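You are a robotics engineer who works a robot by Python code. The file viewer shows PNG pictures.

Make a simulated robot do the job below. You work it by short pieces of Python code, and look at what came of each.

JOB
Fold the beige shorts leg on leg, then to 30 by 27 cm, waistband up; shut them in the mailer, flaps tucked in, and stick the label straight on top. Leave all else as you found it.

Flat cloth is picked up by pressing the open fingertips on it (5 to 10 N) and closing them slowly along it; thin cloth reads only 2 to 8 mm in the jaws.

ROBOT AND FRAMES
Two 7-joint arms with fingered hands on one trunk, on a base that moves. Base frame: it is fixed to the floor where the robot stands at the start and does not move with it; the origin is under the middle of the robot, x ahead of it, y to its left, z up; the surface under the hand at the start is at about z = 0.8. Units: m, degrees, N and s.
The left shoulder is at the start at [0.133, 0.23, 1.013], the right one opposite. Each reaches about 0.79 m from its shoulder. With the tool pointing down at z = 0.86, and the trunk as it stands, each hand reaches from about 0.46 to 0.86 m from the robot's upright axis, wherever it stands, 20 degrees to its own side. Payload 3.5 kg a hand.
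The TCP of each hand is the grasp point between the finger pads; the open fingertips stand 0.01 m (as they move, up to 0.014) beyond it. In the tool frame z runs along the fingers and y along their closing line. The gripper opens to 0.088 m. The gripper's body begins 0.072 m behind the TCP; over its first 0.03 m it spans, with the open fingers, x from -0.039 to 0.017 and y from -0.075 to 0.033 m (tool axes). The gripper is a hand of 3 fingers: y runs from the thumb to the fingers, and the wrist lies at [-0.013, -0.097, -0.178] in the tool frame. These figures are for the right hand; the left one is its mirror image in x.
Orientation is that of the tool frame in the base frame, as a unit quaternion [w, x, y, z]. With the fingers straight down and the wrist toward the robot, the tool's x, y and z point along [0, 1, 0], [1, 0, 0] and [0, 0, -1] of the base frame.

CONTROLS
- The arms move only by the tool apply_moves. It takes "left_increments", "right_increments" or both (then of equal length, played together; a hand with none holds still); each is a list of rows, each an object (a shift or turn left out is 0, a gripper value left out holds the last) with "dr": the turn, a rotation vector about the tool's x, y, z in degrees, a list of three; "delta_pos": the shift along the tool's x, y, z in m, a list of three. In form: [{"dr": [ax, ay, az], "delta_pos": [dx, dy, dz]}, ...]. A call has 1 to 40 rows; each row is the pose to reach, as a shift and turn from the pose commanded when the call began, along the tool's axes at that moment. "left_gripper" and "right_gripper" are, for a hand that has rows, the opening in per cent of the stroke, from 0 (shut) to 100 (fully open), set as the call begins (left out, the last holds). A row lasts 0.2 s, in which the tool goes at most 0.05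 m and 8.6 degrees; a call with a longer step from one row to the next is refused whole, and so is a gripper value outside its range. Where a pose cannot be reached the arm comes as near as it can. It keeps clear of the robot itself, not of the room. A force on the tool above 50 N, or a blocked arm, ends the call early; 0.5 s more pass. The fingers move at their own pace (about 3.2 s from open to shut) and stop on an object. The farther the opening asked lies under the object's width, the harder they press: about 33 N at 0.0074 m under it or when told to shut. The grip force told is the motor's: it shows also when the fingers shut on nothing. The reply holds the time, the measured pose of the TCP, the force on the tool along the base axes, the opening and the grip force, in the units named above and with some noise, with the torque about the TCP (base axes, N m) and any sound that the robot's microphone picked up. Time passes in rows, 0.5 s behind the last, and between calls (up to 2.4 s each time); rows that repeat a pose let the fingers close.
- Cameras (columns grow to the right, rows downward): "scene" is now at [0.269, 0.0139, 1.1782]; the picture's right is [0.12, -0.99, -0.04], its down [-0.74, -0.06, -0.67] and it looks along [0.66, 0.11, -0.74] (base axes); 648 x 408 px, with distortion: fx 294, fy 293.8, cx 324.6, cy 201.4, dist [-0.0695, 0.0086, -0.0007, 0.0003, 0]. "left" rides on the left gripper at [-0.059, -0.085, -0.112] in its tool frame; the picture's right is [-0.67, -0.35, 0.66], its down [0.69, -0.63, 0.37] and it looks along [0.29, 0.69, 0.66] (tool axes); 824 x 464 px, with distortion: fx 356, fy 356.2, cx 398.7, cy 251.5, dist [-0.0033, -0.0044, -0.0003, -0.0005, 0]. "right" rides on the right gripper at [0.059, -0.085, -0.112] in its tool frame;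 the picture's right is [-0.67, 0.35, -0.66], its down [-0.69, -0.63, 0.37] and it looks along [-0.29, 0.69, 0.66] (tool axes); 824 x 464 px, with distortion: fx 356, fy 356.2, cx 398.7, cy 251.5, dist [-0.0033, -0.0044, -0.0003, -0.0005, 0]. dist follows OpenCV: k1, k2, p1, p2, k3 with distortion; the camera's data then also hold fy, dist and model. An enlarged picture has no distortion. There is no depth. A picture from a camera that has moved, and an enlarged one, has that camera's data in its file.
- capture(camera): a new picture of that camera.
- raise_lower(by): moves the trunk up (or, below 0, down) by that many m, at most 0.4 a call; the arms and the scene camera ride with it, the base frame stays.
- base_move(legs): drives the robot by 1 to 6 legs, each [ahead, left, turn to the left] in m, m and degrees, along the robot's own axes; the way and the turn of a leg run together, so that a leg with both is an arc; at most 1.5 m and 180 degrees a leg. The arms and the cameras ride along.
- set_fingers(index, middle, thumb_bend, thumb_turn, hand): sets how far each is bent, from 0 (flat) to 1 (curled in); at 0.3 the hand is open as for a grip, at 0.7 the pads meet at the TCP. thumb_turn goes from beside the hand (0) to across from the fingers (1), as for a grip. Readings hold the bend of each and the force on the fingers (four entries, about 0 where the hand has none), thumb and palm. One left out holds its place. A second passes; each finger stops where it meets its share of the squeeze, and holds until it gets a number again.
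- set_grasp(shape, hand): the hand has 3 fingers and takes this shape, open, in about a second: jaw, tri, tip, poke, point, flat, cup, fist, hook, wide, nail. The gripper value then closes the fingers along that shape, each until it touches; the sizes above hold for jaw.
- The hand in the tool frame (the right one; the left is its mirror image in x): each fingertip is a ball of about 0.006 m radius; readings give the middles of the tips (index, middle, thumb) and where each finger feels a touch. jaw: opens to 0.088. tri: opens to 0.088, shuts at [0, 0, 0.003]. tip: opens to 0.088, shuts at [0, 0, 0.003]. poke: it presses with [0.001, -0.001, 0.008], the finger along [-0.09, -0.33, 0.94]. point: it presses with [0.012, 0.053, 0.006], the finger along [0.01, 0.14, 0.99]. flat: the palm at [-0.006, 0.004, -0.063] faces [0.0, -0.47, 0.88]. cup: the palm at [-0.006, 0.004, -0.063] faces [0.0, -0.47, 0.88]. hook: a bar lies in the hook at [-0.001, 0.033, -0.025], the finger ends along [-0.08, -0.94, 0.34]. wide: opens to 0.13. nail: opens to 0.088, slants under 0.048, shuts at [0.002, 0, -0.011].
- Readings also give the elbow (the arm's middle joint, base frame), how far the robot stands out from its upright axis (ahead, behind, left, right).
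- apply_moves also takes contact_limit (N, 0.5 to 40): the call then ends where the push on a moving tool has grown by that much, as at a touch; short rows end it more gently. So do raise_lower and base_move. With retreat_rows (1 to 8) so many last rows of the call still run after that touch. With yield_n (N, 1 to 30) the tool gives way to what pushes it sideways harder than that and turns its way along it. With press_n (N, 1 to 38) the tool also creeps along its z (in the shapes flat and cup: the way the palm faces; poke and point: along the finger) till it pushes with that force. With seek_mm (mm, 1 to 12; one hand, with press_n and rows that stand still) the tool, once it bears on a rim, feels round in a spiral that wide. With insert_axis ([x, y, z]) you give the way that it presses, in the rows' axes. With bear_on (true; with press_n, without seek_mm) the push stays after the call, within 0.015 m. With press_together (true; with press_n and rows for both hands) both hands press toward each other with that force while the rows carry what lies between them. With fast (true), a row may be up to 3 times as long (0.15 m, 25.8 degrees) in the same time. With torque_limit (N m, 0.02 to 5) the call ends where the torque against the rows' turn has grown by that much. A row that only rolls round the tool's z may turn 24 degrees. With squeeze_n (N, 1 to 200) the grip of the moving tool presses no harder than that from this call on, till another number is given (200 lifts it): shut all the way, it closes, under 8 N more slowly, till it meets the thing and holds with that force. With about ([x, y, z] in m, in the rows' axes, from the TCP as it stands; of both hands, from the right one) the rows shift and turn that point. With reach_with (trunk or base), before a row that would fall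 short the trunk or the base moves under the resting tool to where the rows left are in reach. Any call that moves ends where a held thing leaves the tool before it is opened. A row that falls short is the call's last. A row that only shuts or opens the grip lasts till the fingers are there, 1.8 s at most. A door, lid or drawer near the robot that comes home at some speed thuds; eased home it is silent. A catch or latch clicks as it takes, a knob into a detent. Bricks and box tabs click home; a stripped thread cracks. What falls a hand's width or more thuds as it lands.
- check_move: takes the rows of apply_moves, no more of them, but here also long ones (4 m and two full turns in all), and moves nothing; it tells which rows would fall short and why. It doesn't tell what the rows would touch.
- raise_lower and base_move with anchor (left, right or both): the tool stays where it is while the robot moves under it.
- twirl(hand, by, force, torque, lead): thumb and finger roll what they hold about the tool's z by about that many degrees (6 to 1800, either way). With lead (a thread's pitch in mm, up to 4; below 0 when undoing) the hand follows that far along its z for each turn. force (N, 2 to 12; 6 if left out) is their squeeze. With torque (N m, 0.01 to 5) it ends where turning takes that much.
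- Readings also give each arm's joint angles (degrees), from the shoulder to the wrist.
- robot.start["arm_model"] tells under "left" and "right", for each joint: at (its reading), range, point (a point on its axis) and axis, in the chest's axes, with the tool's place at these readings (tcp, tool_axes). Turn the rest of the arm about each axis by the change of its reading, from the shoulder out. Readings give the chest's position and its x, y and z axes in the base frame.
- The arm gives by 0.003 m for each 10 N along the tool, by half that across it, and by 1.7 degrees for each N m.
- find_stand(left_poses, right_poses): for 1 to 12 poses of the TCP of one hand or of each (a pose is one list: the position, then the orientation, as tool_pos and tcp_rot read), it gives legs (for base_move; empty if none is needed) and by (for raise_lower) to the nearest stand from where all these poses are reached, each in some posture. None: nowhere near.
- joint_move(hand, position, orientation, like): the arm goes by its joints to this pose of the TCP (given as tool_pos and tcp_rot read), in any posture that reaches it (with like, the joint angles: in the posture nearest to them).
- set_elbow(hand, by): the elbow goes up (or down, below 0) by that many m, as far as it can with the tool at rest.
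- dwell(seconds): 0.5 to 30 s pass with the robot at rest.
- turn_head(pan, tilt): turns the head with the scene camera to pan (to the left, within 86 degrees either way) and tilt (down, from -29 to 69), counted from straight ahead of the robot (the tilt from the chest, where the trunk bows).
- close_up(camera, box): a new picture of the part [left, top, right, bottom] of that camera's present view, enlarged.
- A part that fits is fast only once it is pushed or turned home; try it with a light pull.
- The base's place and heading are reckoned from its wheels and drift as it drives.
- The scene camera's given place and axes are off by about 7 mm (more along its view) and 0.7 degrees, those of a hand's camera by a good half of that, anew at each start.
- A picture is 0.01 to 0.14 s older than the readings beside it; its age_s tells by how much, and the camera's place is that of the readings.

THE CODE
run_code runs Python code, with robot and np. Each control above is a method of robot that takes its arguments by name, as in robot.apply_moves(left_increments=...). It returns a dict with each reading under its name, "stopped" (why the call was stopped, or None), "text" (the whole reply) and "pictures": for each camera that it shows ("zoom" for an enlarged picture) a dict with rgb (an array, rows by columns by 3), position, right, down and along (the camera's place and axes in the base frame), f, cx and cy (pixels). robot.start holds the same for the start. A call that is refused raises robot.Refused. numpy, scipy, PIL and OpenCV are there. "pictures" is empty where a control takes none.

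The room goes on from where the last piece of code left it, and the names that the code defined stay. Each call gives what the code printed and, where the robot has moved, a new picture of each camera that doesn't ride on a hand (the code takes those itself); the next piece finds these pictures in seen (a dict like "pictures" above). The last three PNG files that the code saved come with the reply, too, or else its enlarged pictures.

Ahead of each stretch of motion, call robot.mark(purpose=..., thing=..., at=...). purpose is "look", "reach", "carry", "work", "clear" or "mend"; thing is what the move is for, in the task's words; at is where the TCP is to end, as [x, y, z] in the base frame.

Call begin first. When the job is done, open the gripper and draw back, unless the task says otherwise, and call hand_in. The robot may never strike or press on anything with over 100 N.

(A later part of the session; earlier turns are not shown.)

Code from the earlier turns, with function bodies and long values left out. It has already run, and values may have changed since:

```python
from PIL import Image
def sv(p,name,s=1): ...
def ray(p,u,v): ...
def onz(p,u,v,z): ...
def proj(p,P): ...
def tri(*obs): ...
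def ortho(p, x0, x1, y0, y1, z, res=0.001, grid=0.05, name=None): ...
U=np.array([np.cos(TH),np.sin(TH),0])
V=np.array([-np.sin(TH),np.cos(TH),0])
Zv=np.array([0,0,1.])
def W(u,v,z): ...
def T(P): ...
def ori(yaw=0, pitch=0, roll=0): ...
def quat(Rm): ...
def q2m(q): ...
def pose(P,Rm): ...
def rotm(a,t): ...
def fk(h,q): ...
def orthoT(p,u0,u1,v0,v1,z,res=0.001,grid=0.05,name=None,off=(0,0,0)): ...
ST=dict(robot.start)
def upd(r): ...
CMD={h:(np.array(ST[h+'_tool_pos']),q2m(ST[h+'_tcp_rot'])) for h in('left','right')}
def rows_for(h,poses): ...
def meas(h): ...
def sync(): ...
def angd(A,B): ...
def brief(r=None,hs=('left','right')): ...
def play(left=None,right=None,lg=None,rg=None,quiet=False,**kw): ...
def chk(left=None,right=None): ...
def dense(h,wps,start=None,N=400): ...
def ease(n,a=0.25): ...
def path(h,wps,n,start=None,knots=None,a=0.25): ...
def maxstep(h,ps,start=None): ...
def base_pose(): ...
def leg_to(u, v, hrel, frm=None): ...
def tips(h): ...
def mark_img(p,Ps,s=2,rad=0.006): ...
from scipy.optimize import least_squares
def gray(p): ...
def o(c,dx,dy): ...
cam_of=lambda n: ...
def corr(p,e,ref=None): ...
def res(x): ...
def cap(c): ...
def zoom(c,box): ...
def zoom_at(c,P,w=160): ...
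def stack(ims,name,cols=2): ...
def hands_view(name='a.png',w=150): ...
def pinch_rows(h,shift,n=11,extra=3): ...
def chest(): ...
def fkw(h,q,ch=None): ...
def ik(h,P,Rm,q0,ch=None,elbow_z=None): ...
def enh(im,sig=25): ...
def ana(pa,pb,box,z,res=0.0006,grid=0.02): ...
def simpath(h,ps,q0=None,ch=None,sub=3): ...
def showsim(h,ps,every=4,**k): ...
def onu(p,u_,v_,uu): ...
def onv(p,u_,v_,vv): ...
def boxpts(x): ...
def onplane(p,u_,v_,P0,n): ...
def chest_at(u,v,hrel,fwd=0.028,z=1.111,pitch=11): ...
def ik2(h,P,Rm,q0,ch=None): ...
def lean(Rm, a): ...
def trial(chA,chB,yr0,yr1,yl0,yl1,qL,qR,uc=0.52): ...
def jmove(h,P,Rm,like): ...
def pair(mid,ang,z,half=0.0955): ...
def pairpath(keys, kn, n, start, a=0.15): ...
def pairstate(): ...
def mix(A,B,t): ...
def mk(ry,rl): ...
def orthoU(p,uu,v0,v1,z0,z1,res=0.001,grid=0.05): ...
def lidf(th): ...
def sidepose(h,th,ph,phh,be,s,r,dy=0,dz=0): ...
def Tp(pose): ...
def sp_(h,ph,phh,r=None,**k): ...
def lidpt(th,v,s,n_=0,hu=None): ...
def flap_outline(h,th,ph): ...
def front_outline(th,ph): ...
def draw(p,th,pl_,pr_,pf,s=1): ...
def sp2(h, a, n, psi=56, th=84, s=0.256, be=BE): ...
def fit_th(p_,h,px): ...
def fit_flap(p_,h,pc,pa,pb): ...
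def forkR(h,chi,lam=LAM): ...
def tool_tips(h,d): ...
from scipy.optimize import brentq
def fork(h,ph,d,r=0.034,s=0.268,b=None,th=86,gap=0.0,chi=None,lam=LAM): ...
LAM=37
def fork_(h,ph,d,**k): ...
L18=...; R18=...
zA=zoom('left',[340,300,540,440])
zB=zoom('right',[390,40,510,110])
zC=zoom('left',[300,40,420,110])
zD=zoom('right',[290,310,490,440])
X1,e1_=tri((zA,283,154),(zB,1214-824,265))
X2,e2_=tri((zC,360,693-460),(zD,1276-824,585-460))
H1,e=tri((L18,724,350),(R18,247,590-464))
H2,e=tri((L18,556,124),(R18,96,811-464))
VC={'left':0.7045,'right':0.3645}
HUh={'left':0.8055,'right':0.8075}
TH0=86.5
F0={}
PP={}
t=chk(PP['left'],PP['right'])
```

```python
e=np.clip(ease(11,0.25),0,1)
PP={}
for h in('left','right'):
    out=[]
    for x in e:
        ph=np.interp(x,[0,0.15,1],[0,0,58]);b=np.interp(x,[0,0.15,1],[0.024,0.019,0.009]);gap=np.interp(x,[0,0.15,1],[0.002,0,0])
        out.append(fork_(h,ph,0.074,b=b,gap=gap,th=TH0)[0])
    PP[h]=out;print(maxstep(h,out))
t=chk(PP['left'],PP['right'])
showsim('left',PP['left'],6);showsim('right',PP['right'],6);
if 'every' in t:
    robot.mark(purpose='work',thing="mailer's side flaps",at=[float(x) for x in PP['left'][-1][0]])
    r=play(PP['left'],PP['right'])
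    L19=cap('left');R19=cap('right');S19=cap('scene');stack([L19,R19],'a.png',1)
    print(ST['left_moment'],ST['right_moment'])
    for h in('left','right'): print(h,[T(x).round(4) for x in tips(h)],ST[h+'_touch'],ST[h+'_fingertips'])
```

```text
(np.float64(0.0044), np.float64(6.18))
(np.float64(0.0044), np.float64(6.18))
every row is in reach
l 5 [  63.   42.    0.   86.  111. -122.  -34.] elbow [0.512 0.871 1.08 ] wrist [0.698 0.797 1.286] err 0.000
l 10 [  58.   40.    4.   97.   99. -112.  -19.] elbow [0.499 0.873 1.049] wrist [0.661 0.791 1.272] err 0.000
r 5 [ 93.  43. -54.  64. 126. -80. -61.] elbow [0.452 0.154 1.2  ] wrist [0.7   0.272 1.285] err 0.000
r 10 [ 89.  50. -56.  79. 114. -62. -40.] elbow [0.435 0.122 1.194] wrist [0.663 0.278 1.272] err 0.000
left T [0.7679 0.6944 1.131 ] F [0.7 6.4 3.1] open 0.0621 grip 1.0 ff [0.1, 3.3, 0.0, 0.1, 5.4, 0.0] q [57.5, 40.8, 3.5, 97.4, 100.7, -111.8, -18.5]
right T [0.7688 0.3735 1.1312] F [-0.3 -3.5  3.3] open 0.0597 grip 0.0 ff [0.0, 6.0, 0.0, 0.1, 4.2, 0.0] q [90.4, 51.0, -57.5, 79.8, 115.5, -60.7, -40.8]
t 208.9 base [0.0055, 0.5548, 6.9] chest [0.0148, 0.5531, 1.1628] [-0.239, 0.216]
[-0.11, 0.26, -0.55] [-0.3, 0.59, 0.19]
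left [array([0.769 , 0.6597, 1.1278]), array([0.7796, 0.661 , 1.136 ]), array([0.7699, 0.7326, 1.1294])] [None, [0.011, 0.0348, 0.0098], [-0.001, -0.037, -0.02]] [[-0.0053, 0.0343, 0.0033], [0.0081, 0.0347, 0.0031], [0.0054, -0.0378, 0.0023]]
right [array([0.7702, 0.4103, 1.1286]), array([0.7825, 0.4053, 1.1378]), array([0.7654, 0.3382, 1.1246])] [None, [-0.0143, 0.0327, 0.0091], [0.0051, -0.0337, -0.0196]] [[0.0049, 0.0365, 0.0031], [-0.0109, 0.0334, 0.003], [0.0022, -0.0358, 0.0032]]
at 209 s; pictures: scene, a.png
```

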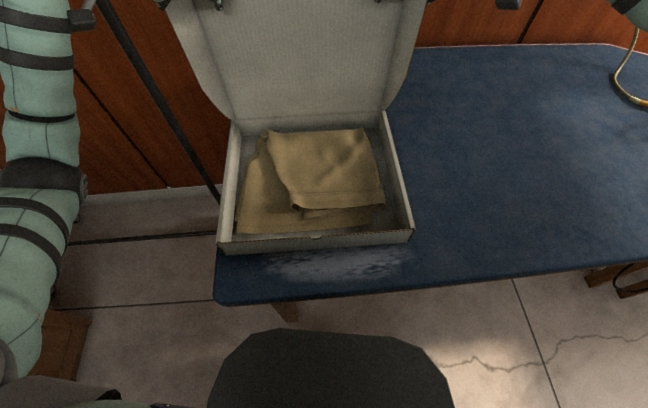

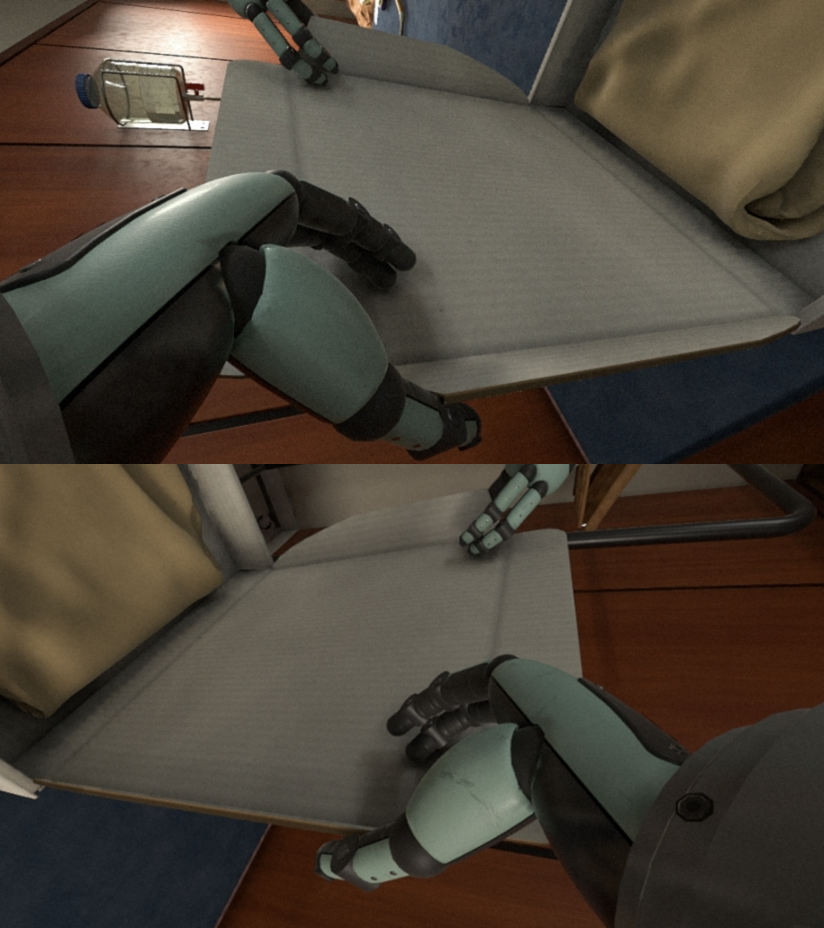

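```python
def line_res(p_,P0,P1,px):
    o,r_=ray(p_,*px);N=np.cross(P0-o,P1-o);N/=np.linalg.norm(N);return N@r_*356
def model_pts(h,th,v,ph,d):
    e1,n=lidf(th);e2=V if h=='left' else -V
    f=np.cos(np.radians(ph))*e2+np.sin(np.radians(ph))*n
    return lidpt(th,v,0.135,hu=HUh[h])+d*f,lidpt(th,v,0.284,hu=HUh[h])+d*f
obs={'left':[(L19,(420,362),0),(L19,(700,325),0),(L19,(450,394),1),(L19,(700,354),1),(R19,(470,543-464),0),(R19,(330,561-464),0),(R19,(400,504-464),1),(R19,(480,491-464),1)],
     'right':[(R19,(200,810-464),1),(R19,(340,830-464),1),(L19,(350,75),0),(L19,(480,96),0),(L19,(380,30),1),(L19,(430,41),1)]}
for h in obs:
    f=lambda x:[line_res(p_,*model_pts(h,86.2,x[0],x[1],0.049*k),px) for p_,px,k in obs[h]]
    s=least_squares(f,[VC[h],55]);print(h,s.x,np.round(s.fun,1))
VCm=dict(VC)
Image.fromarray(np.vstack([draw(L19,86.2,45,65,0),draw(R19,86.2,45,65,0)])).save('a.png')
zs=zoom('scene',[130,0,470,270]);orthoT(zs,0.46,0.86,0.30,0.76,0.86,res=0.0006,grid=0.02,name='o.png');
```

```text
left [ 0.7012 52.069 ] [-0.5  0.   0.9 -1.4  2.8 -0.1 -0.9  1.3]
right [ 0.3658 57.7878] [ 0.8 -0.6 -0.2  0.   0.2 -0.1]
at 209 s; pictures: a.png, o.png
```

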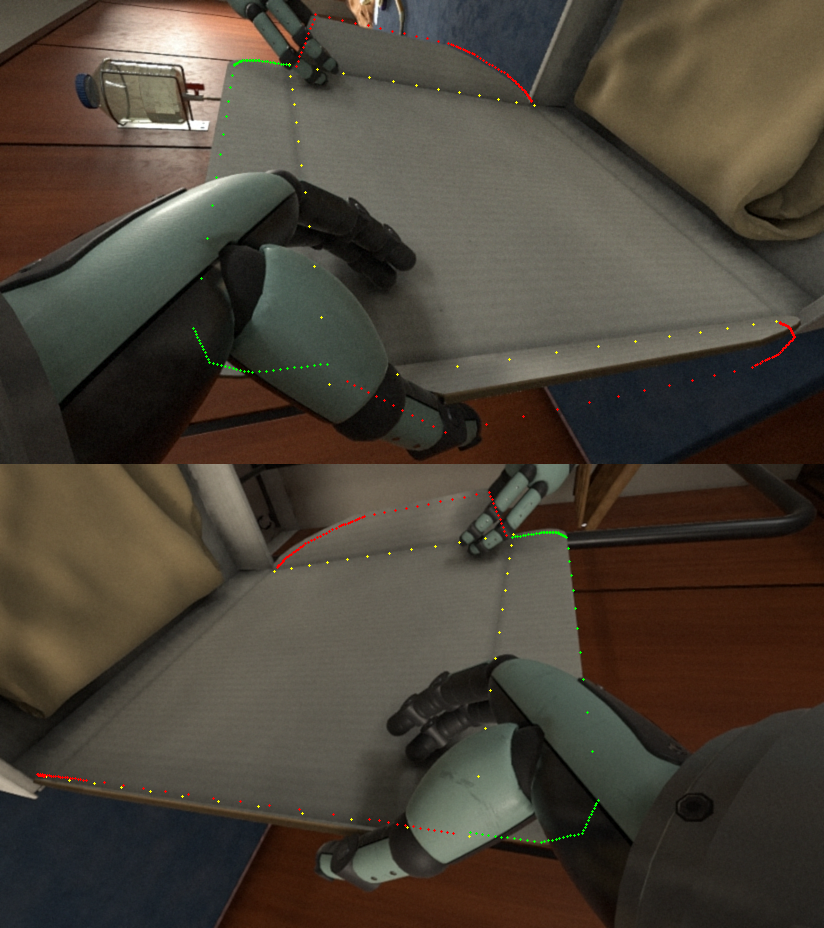

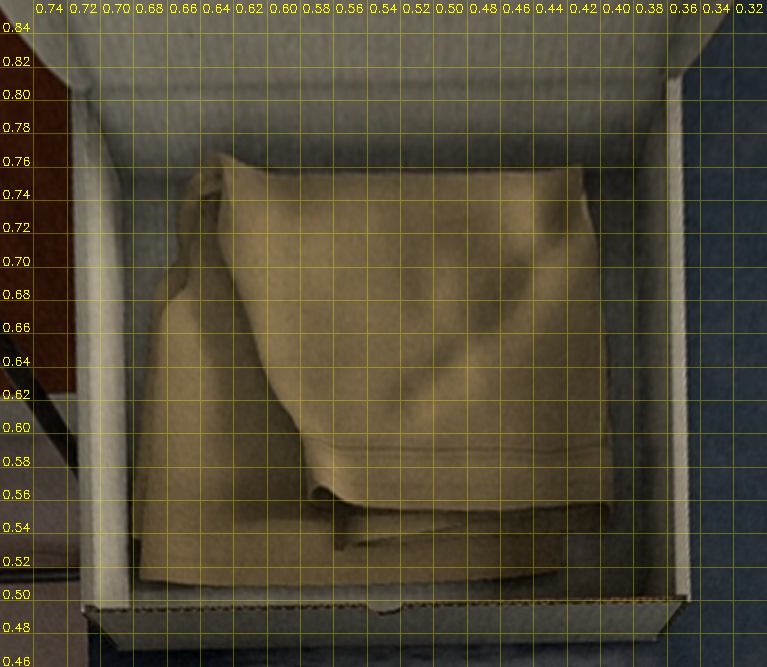

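```python
e=np.clip(ease(7,0.3),0,1)
PP={};off={'left':-0.0035,'right':0.0}
for h in('left','right'):
    e2=V if h=='left' else -V
    out=[]
    for x in e:
        P,R_=fork_(h,58+(93-58)*x,0.074,th=TH0,r=0.034-0.002*x)[0];out.append((P+V*off[h]*x,R_))
    P,R_=out[-1]
    out+=[(P,R_)]+[(P+e2*d-U*d*0.3,R_) for d in (0.004,0.011,0.016)]
    PP[h]=out;print(maxstep(h,out))
t=chk(PP['left'],PP['right'])
if 'every' in t:
    robot.mark(purpose='work',thing="mailer's side flaps",at=[float(x) for x in PP['left'][6][0]])
    r=play(PP['left'],PP['right'])
    L20=cap('left');R20=cap('right');S20=cap('scene');stack([L20,R20],'a.png',1)
    for h in('left','right'): print(h,[T(x).round(4) for x in tips(h)])
```

```text
(np.float64(0.0073), np.float64(2.0))
(np.float64(0.0073), np.float64(2.0))
every row is in reach
left T [0.7592 0.6896 1.1332] F [-0.7  7.1  1.9] open 0.0545 grip 9.1 ff [0.0, 0.1, 0.0, 0.0, 4.0, 0.0] q [54.8, 39.2, 4.9, 103.7, 94.3, -109.0, -10.6]
right T [0.7625 0.3773 1.132 ] F [ 0.3 -0.5  2.2] open 0.0626 grip 0.1 ff [0.0, 0.7, 0.0, 0.0, 2.8, 0.0] q [89.6, 53.7, -58.8, 86.3, 106.8, -53.5, -28.6]
t 211.6 base [0.0055, 0.5548, 6.9] chest [0.0151, 0.5534, 1.1626] [-0.239, 0.216]
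left [array([0.7642, 0.6595, 1.1316]), array([0.7753, 0.6573, 1.1421]), array([0.7555, 0.7204, 1.1281])]
right [array([0.7683, 0.4138, 1.1326]), array([0.7789, 0.4112, 1.1417]), array([0.7552, 0.3434, 1.1224])]
at 212 s; pictures: scene, a.png
```

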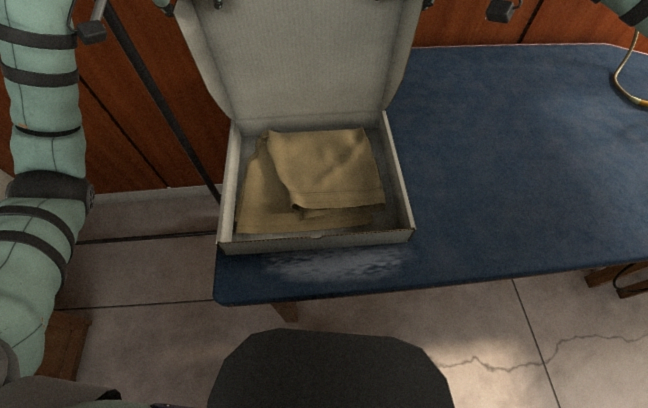

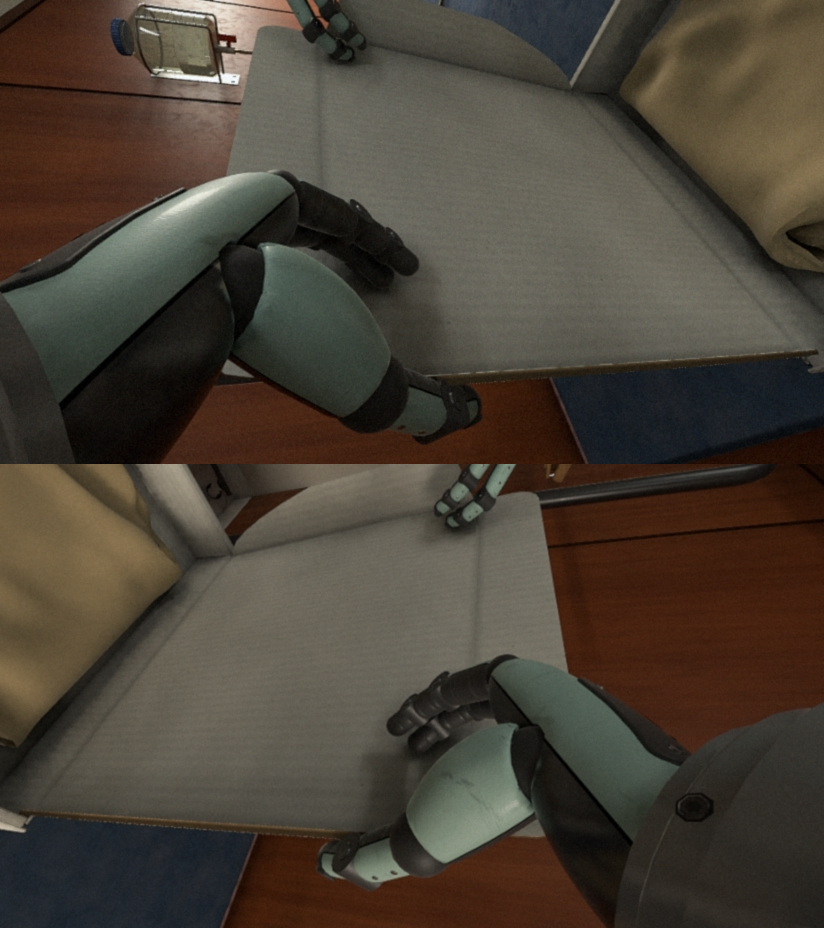

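```python
obs={'left':[(L20,(450,376),1),(L20,(700,360),1),(R20,(440,512-464),0),(R20,(300,539-464),0),(R20,(320,485-464),1),(R20,(380,472-464),1)],
     'right':[(R20,(200,824-464),1),(R20,(330,833-464),1),(L20,(380,49),0),(L20,(520,81),0),(L20,(420,15),1),(L20,(470,29),1)]}
for h in obs:
    f=lambda x:[line_res(p_,*model_pts(h,x[2],x[0],x[1],0.049*k),px) for p_,px,k in obs[h]]
    s=least_squares(f,[VC[h],65,86]);print(h,s.x,np.round(s.fun,1))
print(r['text'])
```

```text
left [ 0.7141 86.9304 87.3587] [ 0.9 -1.5 -0.1 -0.  -0.1  0.7]
right [ 0.3932 31.2826 83.8133] [-0.9  0.5 -0.4  3.  -0.8  0. ]
t: 211.6
left_tool_pos: [0.5549, 0.8626, 1.1332]
left_tcp_rot: [0.001, 0.914, 0.251, 0.317]
left_ft_force: [-2.5, 6.7, 1.9]
left_moment: [0.03, 0.16, -0.34]
left_opening: 0.0545
left_grasp_force: 9.1
left_shape: jaw
left_bend: [0.48, 0.43, 0.45, 1.0]
left_finger forces: [0.0, 0.1, 0.0, 0.0, 4.0, 0.0]
left_fingertips: [[-0.0053, 0.0298, 0.0042], [0.0088, 0.036, 0.0025], [0.0025, -0.0313, 0.0019]]
left_touch: [-, -, [-0.0022, -0.031, -0.0176]]
left_joint angles: [54.8, 39.2, 4.9, 103.7, 94.3, -109.0, -10.6]
left_elbow: [0.248, 0.973, 1.039]
right_tool_pos: [0.6389, 0.5618, 1.132]
right_tcp_rot: [0.304, 0.003, 0.949, 0.084]
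right_ft_force: [0.4, -0.4, 2.2]
right_moment: [-0.27, 0.49, -0.17]
right_opening: 0.0626
right_grasp_force: 0.1
right_shape: jaw
right_bend: [0.42, 0.41, 0.41, 0.98]
right_finger forces: [0.0, 0.7, 0.0, 0.0, 2.8, 0.0]
right_fingertips: [[0.0049, 0.0365, 0.0031], [-0.0092, 0.0377, 0.0021], [0.0022, -0.0358, 0.0032]]
right_touch: [-, [-0.0135, 0.0374, 0.0107], [0.0022, -0.0321, -0.0178]]
right_joint angles: [89.6, 53.7, -58.8, 86.3, 106.8, -53.5, -28.6]
right_elbow: [0.38, 0.212, 1.203]
left joints allow a turn about the tool's z of: [230.0, -160.0]
right joints allow a turn about the tool's z of: [170.0, -210.0]
trunk travel left (down, up): [-0.239, 0.216]
robot x, y, heading: [0.0055, 0.5548, 6.9]
stands out: [0.65, 0.26, 0.46, 0.45]
chest position: [0.0151, 0.5534, 1.1626]
chest axes: [[0.9843, 0.1223, -0.1269], [-0.1233, 0.9924, -0.0004], [0.1259, 0.016, 0.9919]]
head pan, tilt: [4.9, 52.0]
at 212 s; pictures: none, as the robot has not moved
```

```python
VC={'left':0.7025,'right':0.365};HUh={'left':0.8045,'right':0.8085}
sync()
PP={}
for h in('left','right'):
    def pose(ph):
        return fork_(h,ph,0.0785,th=86,r=float(np.interp(ph,[60,90,130],[0.035,0.032,0.030])),chi=float(np.interp(ph,[60,90,130],[-9,-14,-11])))[0]
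    for ph in (66,90,130): print(h,ph,T(pose(ph)[0]).round(3),fork_(h,ph,0.0785,th=86,r=float(np.interp(ph,[60,90,130],[0.035,0.032,0.030])),chi=float(np.interp(ph,[60,90,130],[-9,-14,-11])))[2].round(4))
    a=path(h,[pose(90),pose(110),pose(131)],8,knots=[0,0.33,0.66,1],a=0.3)
    b=path(h,[pose(110),pose(90),pose(66)],7,start=a[-1],knots=[0,0.33,0.64,1],a=0.3)
    PP[h]=a+[a[-1]]*2+b;print(maxstep(h,PP[h]))
t=chk(PP['left'],PP['right'])
```

```text
left 66 [0.763 0.686 1.131] [-0.0535  0.0078  0.2786]
left 90 [0.761 0.673 1.132] [-0.065   0.0077  0.2814]
left 130 [0.762 0.652 1.131] [-0.0877  0.0077  0.2793]
(np.float64(0.0076), np.float64(1.68))
right 66 [0.767 0.381 1.131] [-0.0535  0.0078  0.2786]
right 90 [0.765 0.394 1.132] [-0.065   0.0077  0.2814]
right 130 [0.766 0.416 1.131] [-0.0877  0.0077  0.2793]
(np.float64(0.0078), np.float64(1.68))
every row is in reach
at 212 s; pictures: scene
```

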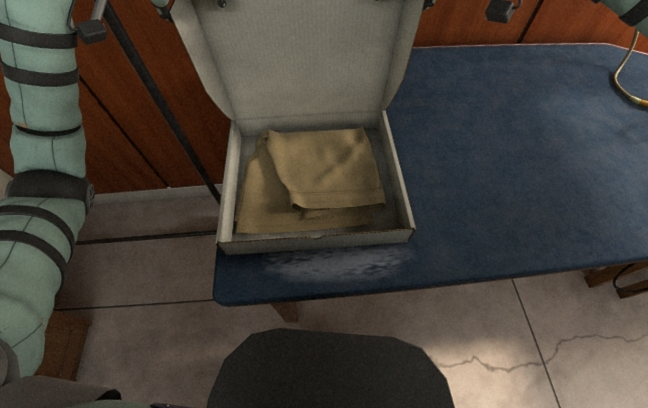

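```python
def fpose(h,ph,th=86):
    return fork_(h,ph,0.0785,th=th,r=float(np.interp(ph,[60,90,130],[0.035,0.032,0.030])),chi=float(np.interp(ph,[60,90,130],[-8,-11,-6])))[0]
PP={h:path(h,[fpose(h,90),fpose(h,110),fpose(h,131)],8,knots=[0,0.33,0.66,1],a=0.3) for h in('left','right')}
robot.mark(purpose='work',thing="mailer's side flaps",at=[float(x) for x in PP['left'][-1][0]])
r=play(PP['left'],PP['right'],lg=76,rg=76)
L21=cap('left');R21=cap('right');S21=cap('scene');stack([L21,R21],'a.png',1)
def touchT(h):
    p,Rm=meas(h);return [None if x is None else T(p+Rm@np.array(x)).round(4) for x in ST[h+'_touch']]
for h in('left','right'): print(h,[T(x).round(4) for x in tips(h)],touchT(h))
```

```text
left T [0.76   0.6512 1.1295] F [-0.8  7.   1. ] open 0.0673 grip 0.1 ff [0.0, 0.0, 0.0, 0.1, 5.2, 0.0] q [59.5, 36.9, -0.4, 100.2, 96.5, -112.0, -14.3]
right T [0.7644 0.4158 1.1293] F [ 2.6 -6.1  2.6] open 0.065 grip 0.1 ff [0.0, 0.0, 0.0, 0.1, 5.1, 0.1] q [92.7, 47.1, -59.5, 81.4, 110.0, -59.2, -35.1]
t 214.5 base [0.0055, 0.5548, 6.9] chest [0.0152, 0.5531, 1.1628] [-0.239, 0.216]
left [array([0.761 , 0.6117, 1.1268]), array([0.7743, 0.6125, 1.1348]), array([0.7572, 0.6925, 1.1253])] [None, None, array([0.7601, 0.6884, 1.1249])]
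right [array([0.7649, 0.4551, 1.1268]), array([0.7769, 0.4538, 1.1347]), array([0.7622, 0.3744, 1.1246])] [None, None, array([0.7636, 0.3777, 1.1256])]
at 215 s; pictures: scene, a.png
```

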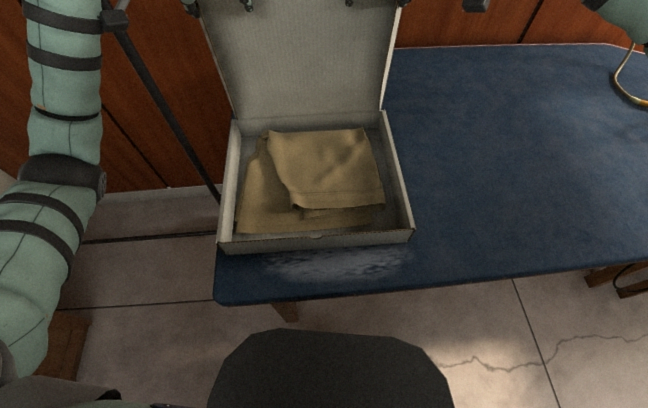

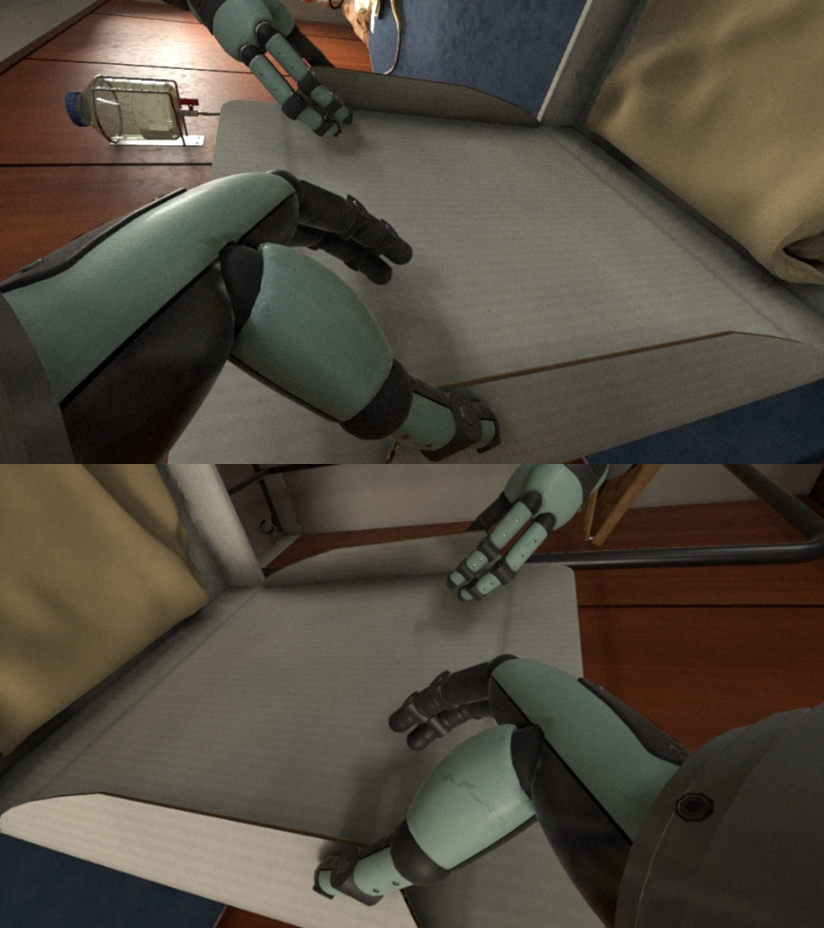

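```python
PP={h:path(h,[fpose(h,110),fpose(h,90),fpose(h,64)],7,knots=[0,0.33,0.62,1],a=0.3) for h in('left','right')}
robot.mark(purpose='clear',thing="mailer's side flaps",at=[float(x) for x in PP['left'][-1][0]])
r=play(PP['left'],PP['right'])
L22=cap('left');R22=cap('right');S22=cap('scene');stack([L22,R22],'a.png',1)
for h in('left','right'): print(h,[T(x).round(4) for x in tips(h)],touchT(h))
```

```text
left T [0.7631 0.6864 1.13  ] F [0.4 2.9 3.2] open 0.0681 grip 0.0 ff [0.1, 0.1, 0.1, 0.0, 0.5, 0.0] q [56.9, 40.1, 3.0, 99.8, 98.9, -111.0, -16.0]
right T [0.7667 0.3813 1.1304] F [0.7 1.1 2.1] open 0.0676 grip 0.0 ff [0.1, 0.0, 0.0, 0.1, 0.9, 0.0] q [90.1, 51.1, -57.6, 82.3, 111.4, -58.7, -36.7]
t 216.4 base [0.0055, 0.5548, 6.9] chest [0.0153, 0.5533, 1.1628] [-0.239, 0.216]
left [array([0.7652, 0.647 , 1.1283]), array([0.7784, 0.6483, 1.1363]), array([0.7593, 0.7257, 1.1236])] [None, None, array([0.7512, 0.7201, 1.138 ])]
right [array([0.7688, 0.4206, 1.1291]), array([0.7807, 0.4185, 1.137 ]), array([0.7643, 0.3427, 1.1246])] [None, None, array([0.7545, 0.3482, 1.1397])]
at 216 s; pictures: scene, a.png
```

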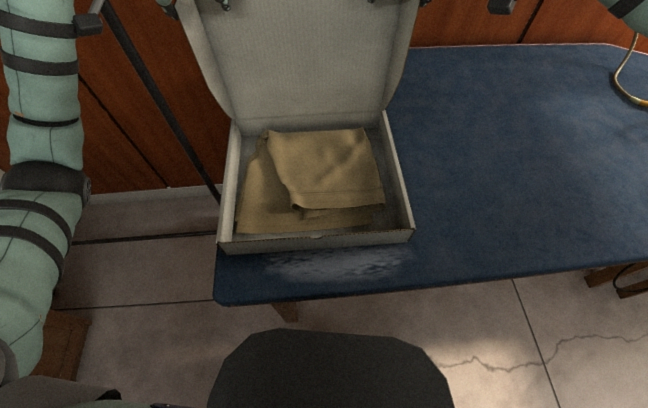

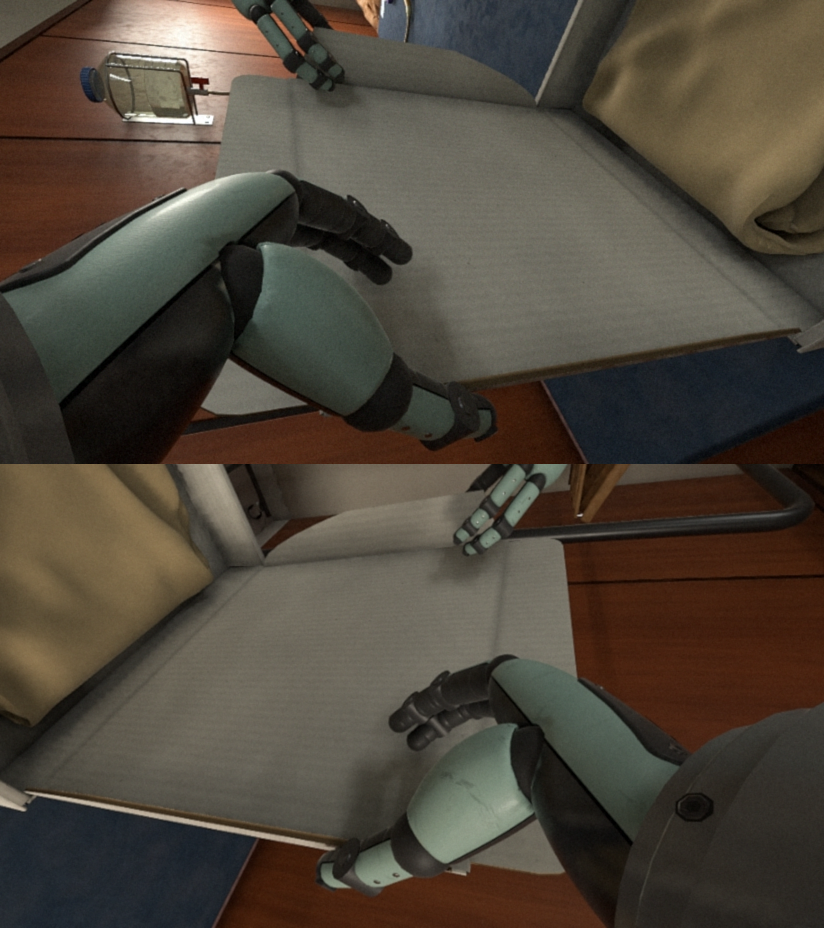

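```python
zA=zoom('left',[470,50,590,130]);zB=zoom('right',[220,50,340,130]);zC=zoom('left',[704,290,824,370]);zD=zoom('right',[0,290,120,370])
stack([zA,zB,zC,zD],'a.png',2)
zE=zoom('scene',[200,80,270,140]);zF=zoom('scene',[350,70,420,130]);stack([zE,zF],'b.png',2)
```

```text
at 217 s; pictures: a.png, b.png
```

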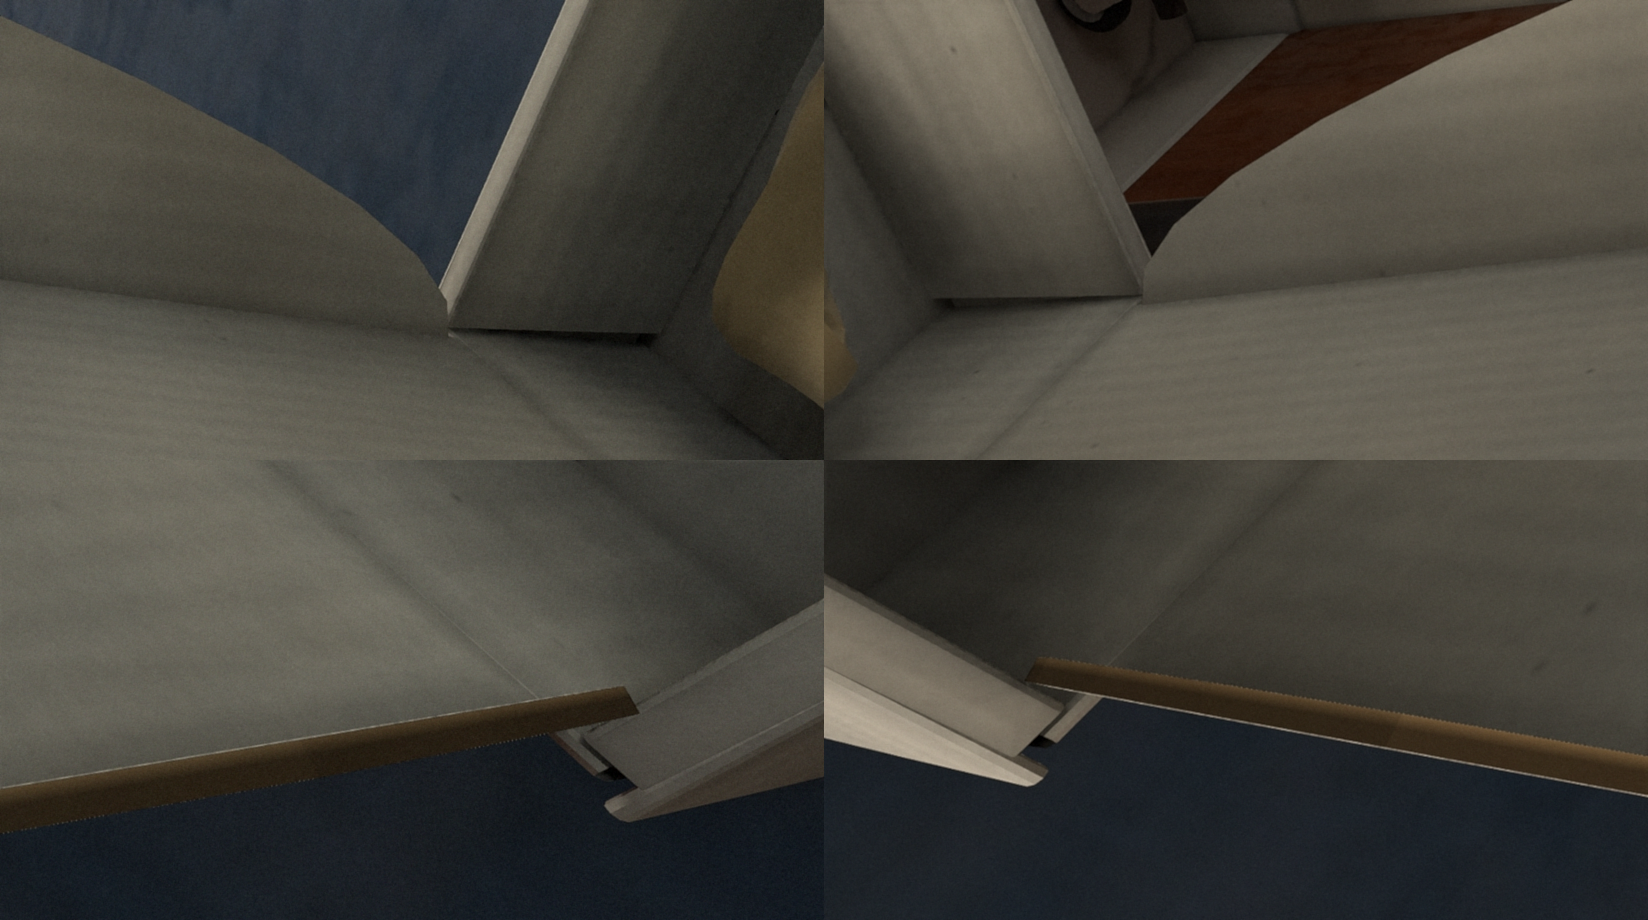

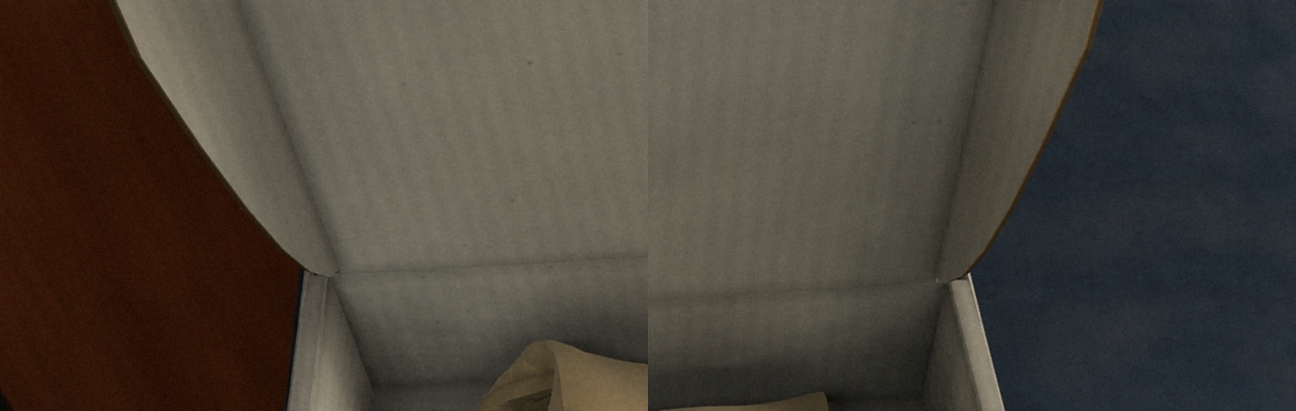

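```python
HZ_=0.862;LL=0.307
def hu_at(v): return np.interp(v,[0.365,0.7025],[HUh['right'],HUh['left']])
def lidP(th,v,s,n_=0):
    e1,n=lidf(th);return W(hu_at(v),v,HZ_)+s*e1+n_*n
def frontfork(ph,v=0.425,d=0.0785,th=87,psi=None,lift=0.0):
    e1,n=lidf(th);p=np.radians(ph);f=np.cos(p)*e1+np.sin(p)*n;mo=np.sin(p)*e1-np.cos(p)*n   # mo: outer normal
    C=lidP(th,v,LL);c=np.array([0,d/2-0.002,-0.012]);B=np.array([0,d/2,0.003]);tt=np.array([0,-d/2,0.001])
    E=C+0.05*f+0.0015*mo
    if psi is None:
        g=lambda a:(E+ori(0,a)@(tt-c)-C)@n-0.009
        psi=brentq(g,40,130) if ph<=40 else None
    if psi is None: psi=98.0
    R_=ori(0,psi)
    w=np.clip((ph-62)/22,0,1)
    P=(1-w)*(E-R_@c)+w*(C+0.037*f+0.0075*mo-R_@B)+lift*e1
    tb=P+R_@tt-C;fb=P+R_@B-C
    return (P,R_),psi,np.array([tb@n,tb@e1,fb@n,fb@e1]).round(4)
for ph in (0,10,20,30,40,50,60,70,85,100,120): a,ps_,x=frontfork(ph);print(ph,T(a[0]).round(3),round(ps_,1),x)
def sidehold(h,th,ph,s=0.255,r=0.022,gap=0.0,yaw=62,pitch=52):
    e1,n=lidf(th);e2=V if h=='left' else -V;sg=1 if h=='left' else -1
    p=np.radians(ph);f=np.cos(p)*e2+np.sin(p)*n;m=-np.sin(p)*e2+np.cos(p)*n
    R_=ori(-sg*yaw,pitch)
    tt=np.array([[-sg*0.005,0.006,0.003],[sg*0.009,0.006,0.003],[0,-0.007,0.003]])@R_.T
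    k=np.argmax(tt@m)
    return lidP(th,VC[h],s)+r*f-(0.0075+gap)*m-tt[k],R_
sync()
pR,RR_=CMD['right'];pL,RL_=CMD['left']
hook=frontfork(0,psi=66,lift=0.004)[0]
hook=(hook[0]+U*0.002,hook[1])
Rp=path('right',[(pR-RR_[:,2]*0.055-V*0.004,RR_),(W(0.705,0.40,1.215),mix(RR_,hook[1],0.6)),(hook[0]-U*0.022+Zv*0.022,hook[1]),(hook[0]-U*0.004+Zv*0.016,hook[1]),hook],26,knots=[0,0.17,0.53,0.8,0.9,1],a=0.15)
SL=sidehold('left',87,62,gap=0.02)
Lp=path('left',[(pL-RL_[:,2]*0.055+V*0.004,RL_),(W(0.705,0.745,1.18),mix(RL_,SL[1],0.45)),(SL[0]+V*0.02-U*0.012+Zv*0.015,mix(RL_,SL[1],0.9)),SL],26,knots=[0,0.17,0.5,0.8,1],a=0.15)
print(maxstep('left',Lp),maxstep('right',Rp));t=chk(Lp,Rp)
showsim('right',Rp+[frontfork(a)[0] for a in (0,10,20,30,40,60,85,120)],4);
showsim('left',Lp+[sidehold('left',a,95) for a in np.arange(87,20,-5)],4);
```

```text
0 [0.793 0.425 1.18 ] 75.6 [ 0.009  -0.0269 -0.0164  0.0474]
10 [0.789 0.425 1.179] 82.0 [ 0.009  -0.0281 -0.0079  0.0486]
20 [0.784 0.425 1.178] 88.3 [ 0.009  -0.0298  0.0006  0.0483]
30 [0.78  0.425 1.175] 94.3 [ 0.009  -0.0321  0.0087  0.0464]
40 [0.777 0.425 1.172] 99.8 [ 0.009  -0.0351  0.0163  0.043 ]
50 [0.77  0.425 1.165] 98.0 [ 0.0177 -0.0418  0.0226  0.0366]
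60 [0.765 0.425 1.157] 98.0 [ 0.0229 -0.0488  0.0278  0.0296]
70 [0.761 0.425 1.149] 98.0 [ 0.027  -0.0573  0.0319  0.021 ]
85 [0.757 0.425 1.138] 98.0 [ 0.0314 -0.0677  0.0362  0.0107]
100 [0.756 0.425 1.128] 98.0 [ 0.0329 -0.0774  0.0377  0.001 ]
120 [0.759 0.425 1.115] 98.0 [ 0.0309 -0.0904  0.0358 -0.012 ]
(np.float64(0.0175), np.float64(3.62)) (np.float64(0.0142), np.float64(6.17))
every row is in reach
r 3 [ 92.  54. -57.  86. 114. -61. -33.] elbow [0.42  0.107 1.217] wrist [0.633 0.281 1.302] err 0.000
r 7 [ 91.  62. -56. 100.  96. -48. -11.] elbow [0.394 0.078 1.222] wrist [0.584 0.278 1.302] err 0.000
r 11 [ 81.  60. -47. 114.  54. -50.  38.] elbow [0.392 0.071 1.181] wrist [0.535 0.304 1.271] err 0.000
r 15 [ 71.  44. -40. 117.  26. -69.  66.] elbow [0.421 0.116 1.104] wrist [0.525 0.353 1.228] err 0.000
r 19 [ 67.  26. -38. 104.   0. -75.  83.] elbow [0.442 0.193 1.051] wrist [0.565 0.412 1.189] err 0.000
r 23 [ 67.  26. -40.  99.  -4. -70.  85.] elbow [0.443 0.195 1.051] wrist [0.586 0.412 1.174] err 0.000
r 27 [ 62.  25. -44.  94. -36. -61. 103.] elbow [0.43  0.196 1.024] wrist [0.599 0.412 1.108] err 0.000
r 31 [ 58.  24. -49.  88. -66. -66. 127.] elbow [0.414 0.199 0.997] wrist [0.602 0.412 1.037] err 0.000
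r 33 [ 54.  23. -51.  86. -70. -69. 134.] elbow [0.402 0.202 0.981] wrist [0.597 0.412 0.995] err 0.000
l 3 [  60.   44.    2.  102.  105. -114.  -10.] elbow [0.5   0.888 1.072] wrist [0.631 0.786 1.306] err 0.000
l 7 [  56.   47.    8.  105.  111. -112.   -6.] elbow [0.487 0.907 1.066] wrist [0.616 0.822 1.308] err 0.000
l 11 [  49.   47.   18.  103.  119. -109.   -6.] elbow [0.466 0.923 1.046] wrist [0.612 0.882 1.29 ] err 0.000
l 15 [  47.   42.   24.   95.  120. -105.  -11.] elbow [0.462 0.907 1.02 ] wrist [0.643 0.921 1.243] err 0.000
l 19 [  48.   35.   29.   80.  120. -101.  -19.] elbow [0.47  0.877 1.005] wrist [0.691 0.944 1.175] err 0.000
l 23 [ 49.  31.  29.  78. 118. -98. -22.] elbow [0.472 0.861 0.996] wrist [0.703 0.932 1.151] err 0.000
l 27 [ 42.  26.  28.  92. 115. -95. -16.] elbow [0.447 0.849 0.961] wrist [0.666 0.898 1.142] err 0.000
l 31 [ 27.  22.  30. 111. 118. -94. -11.] elbow [0.378 0.856 0.911] wrist [0.584 0.898 1.107] err 0.000
l 35 [ 13.  14.  32. 121. 121. -96. -17.] elbow [0.297 0.839 0.874] wrist [0.519 0.898 1.046] err 0.000
l 39 [   2.    5.   32.  120.  124. -100.  -31.] elbow [0.23  0.804 0.859] wrist [0.479 0.898 0.967] err 0.000
at 217 s; pictures: scene
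```

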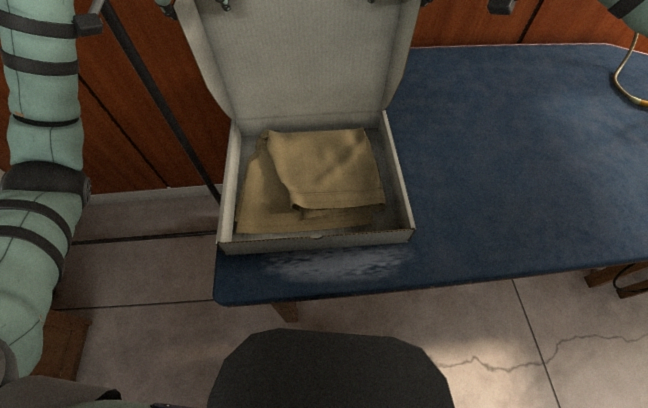

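```python
Lp=path('left',[(pL-RL_[:,2]*0.055+V*0.011,RL_),(W(0.705,0.748,1.18),mix(RL_,SL[1],0.45)),(SL[0]+V*0.02-U*0.012+Zv*0.015,mix(RL_,SL[1],0.9)),SL],26,knots=[0,0.17,0.5,0.8,1],a=0.15)
robot.mark(purpose='reach',thing="mailer's front flap",at=[float(x) for x in hook[0]])
r=play(Lp,Rp,lg=0)
L23=cap('left');R23=cap('right');S23=cap('scene');stack([L23,R23],'a.png',1)
for h in('left','right'): print(h,[T(x).round(4) for x in tips(h)],touchT(h))
```

```text
left T [0.7864 0.7456 1.1137] F [-1.5  4.2  3.5] open 0.0 grip 2.9 ff [0.0, 0.0, 0.0, 0.1, 0.1, 0.0] q [48.1, 30.1, 29.5, 79.3, 117.9, -97.9, -20.8]
right T [0.7885 0.4258 1.1837] F [1.7 1.9 5. ] open 0.0673 grip 0.1 ff [1.1, 0.1, 0.1, 0.0, 0.0, 0.0] q [67.3, 27.2, -41.0, 100.2, -3.7, -70.8, 86.2]
t 222.5 base [0.0055, 0.5549, 6.9] chest [0.0149, 0.554, 1.1628] [-0.239, 0.216]
left [array([0.7837, 0.7399, 1.1134]), array([0.7964, 0.7467, 1.1129]), array([0.7859, 0.7487, 1.1088])] [None, None, array([0.772 , 0.7738, 1.0953])]
right [array([0.8076, 0.4315, 1.2201]), array([0.8072, 0.4167, 1.2182]), array([0.775 , 0.426 , 1.1453])] [array([0.7964, 0.4315, 1.2204]), None, None]
at 222 s; pictures: scene, a.png
```

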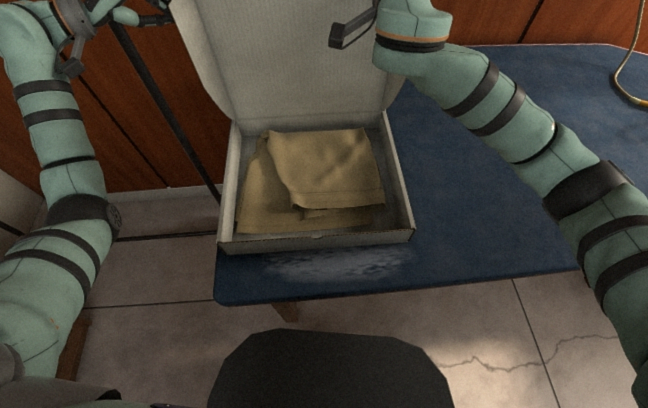

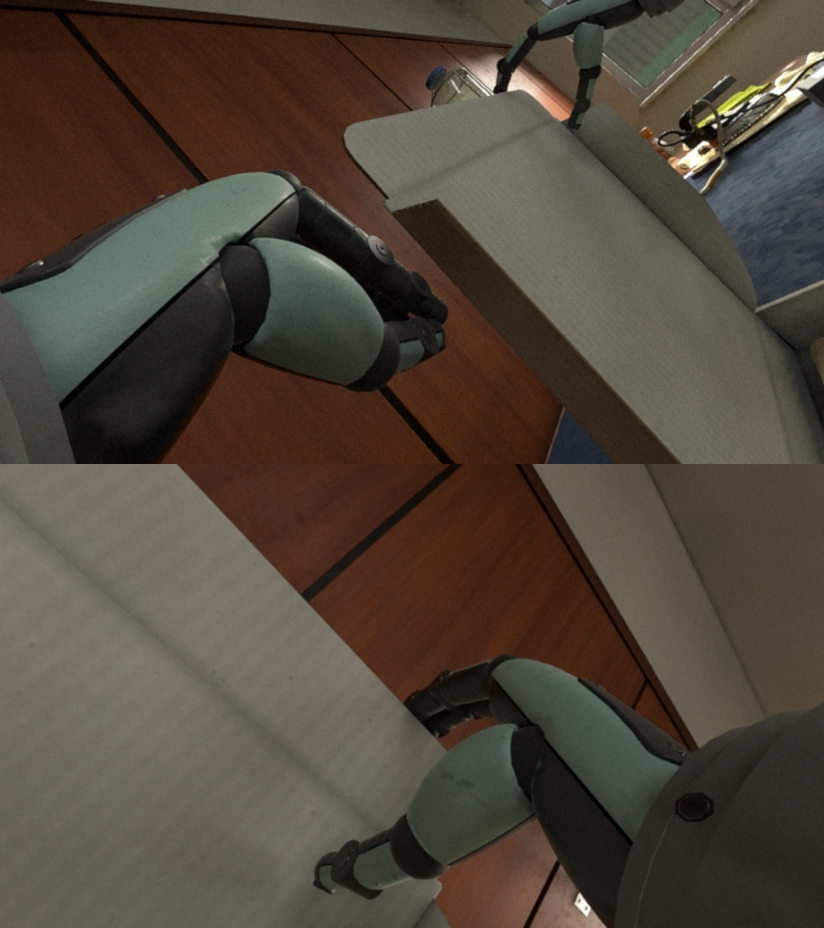

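```python
zA=zoom('left',[440,10,660,150]);zB=zoom('left',[340,160,500,260]);zC=zoom('right',[290,170,530,440])
stack([zA,zB,zC],'a.png',2)
print(ST['right_touch'],ST['right_fingertips'])
```

```text
[[0.0056, 0.0368, -0.0076], None, None] [[0.0055, 0.041, 0.0027], [-0.0093, 0.0391, 0.0031], [0.0003, -0.0406, 0.0033]]
at 222 s; pictures: a.png
```

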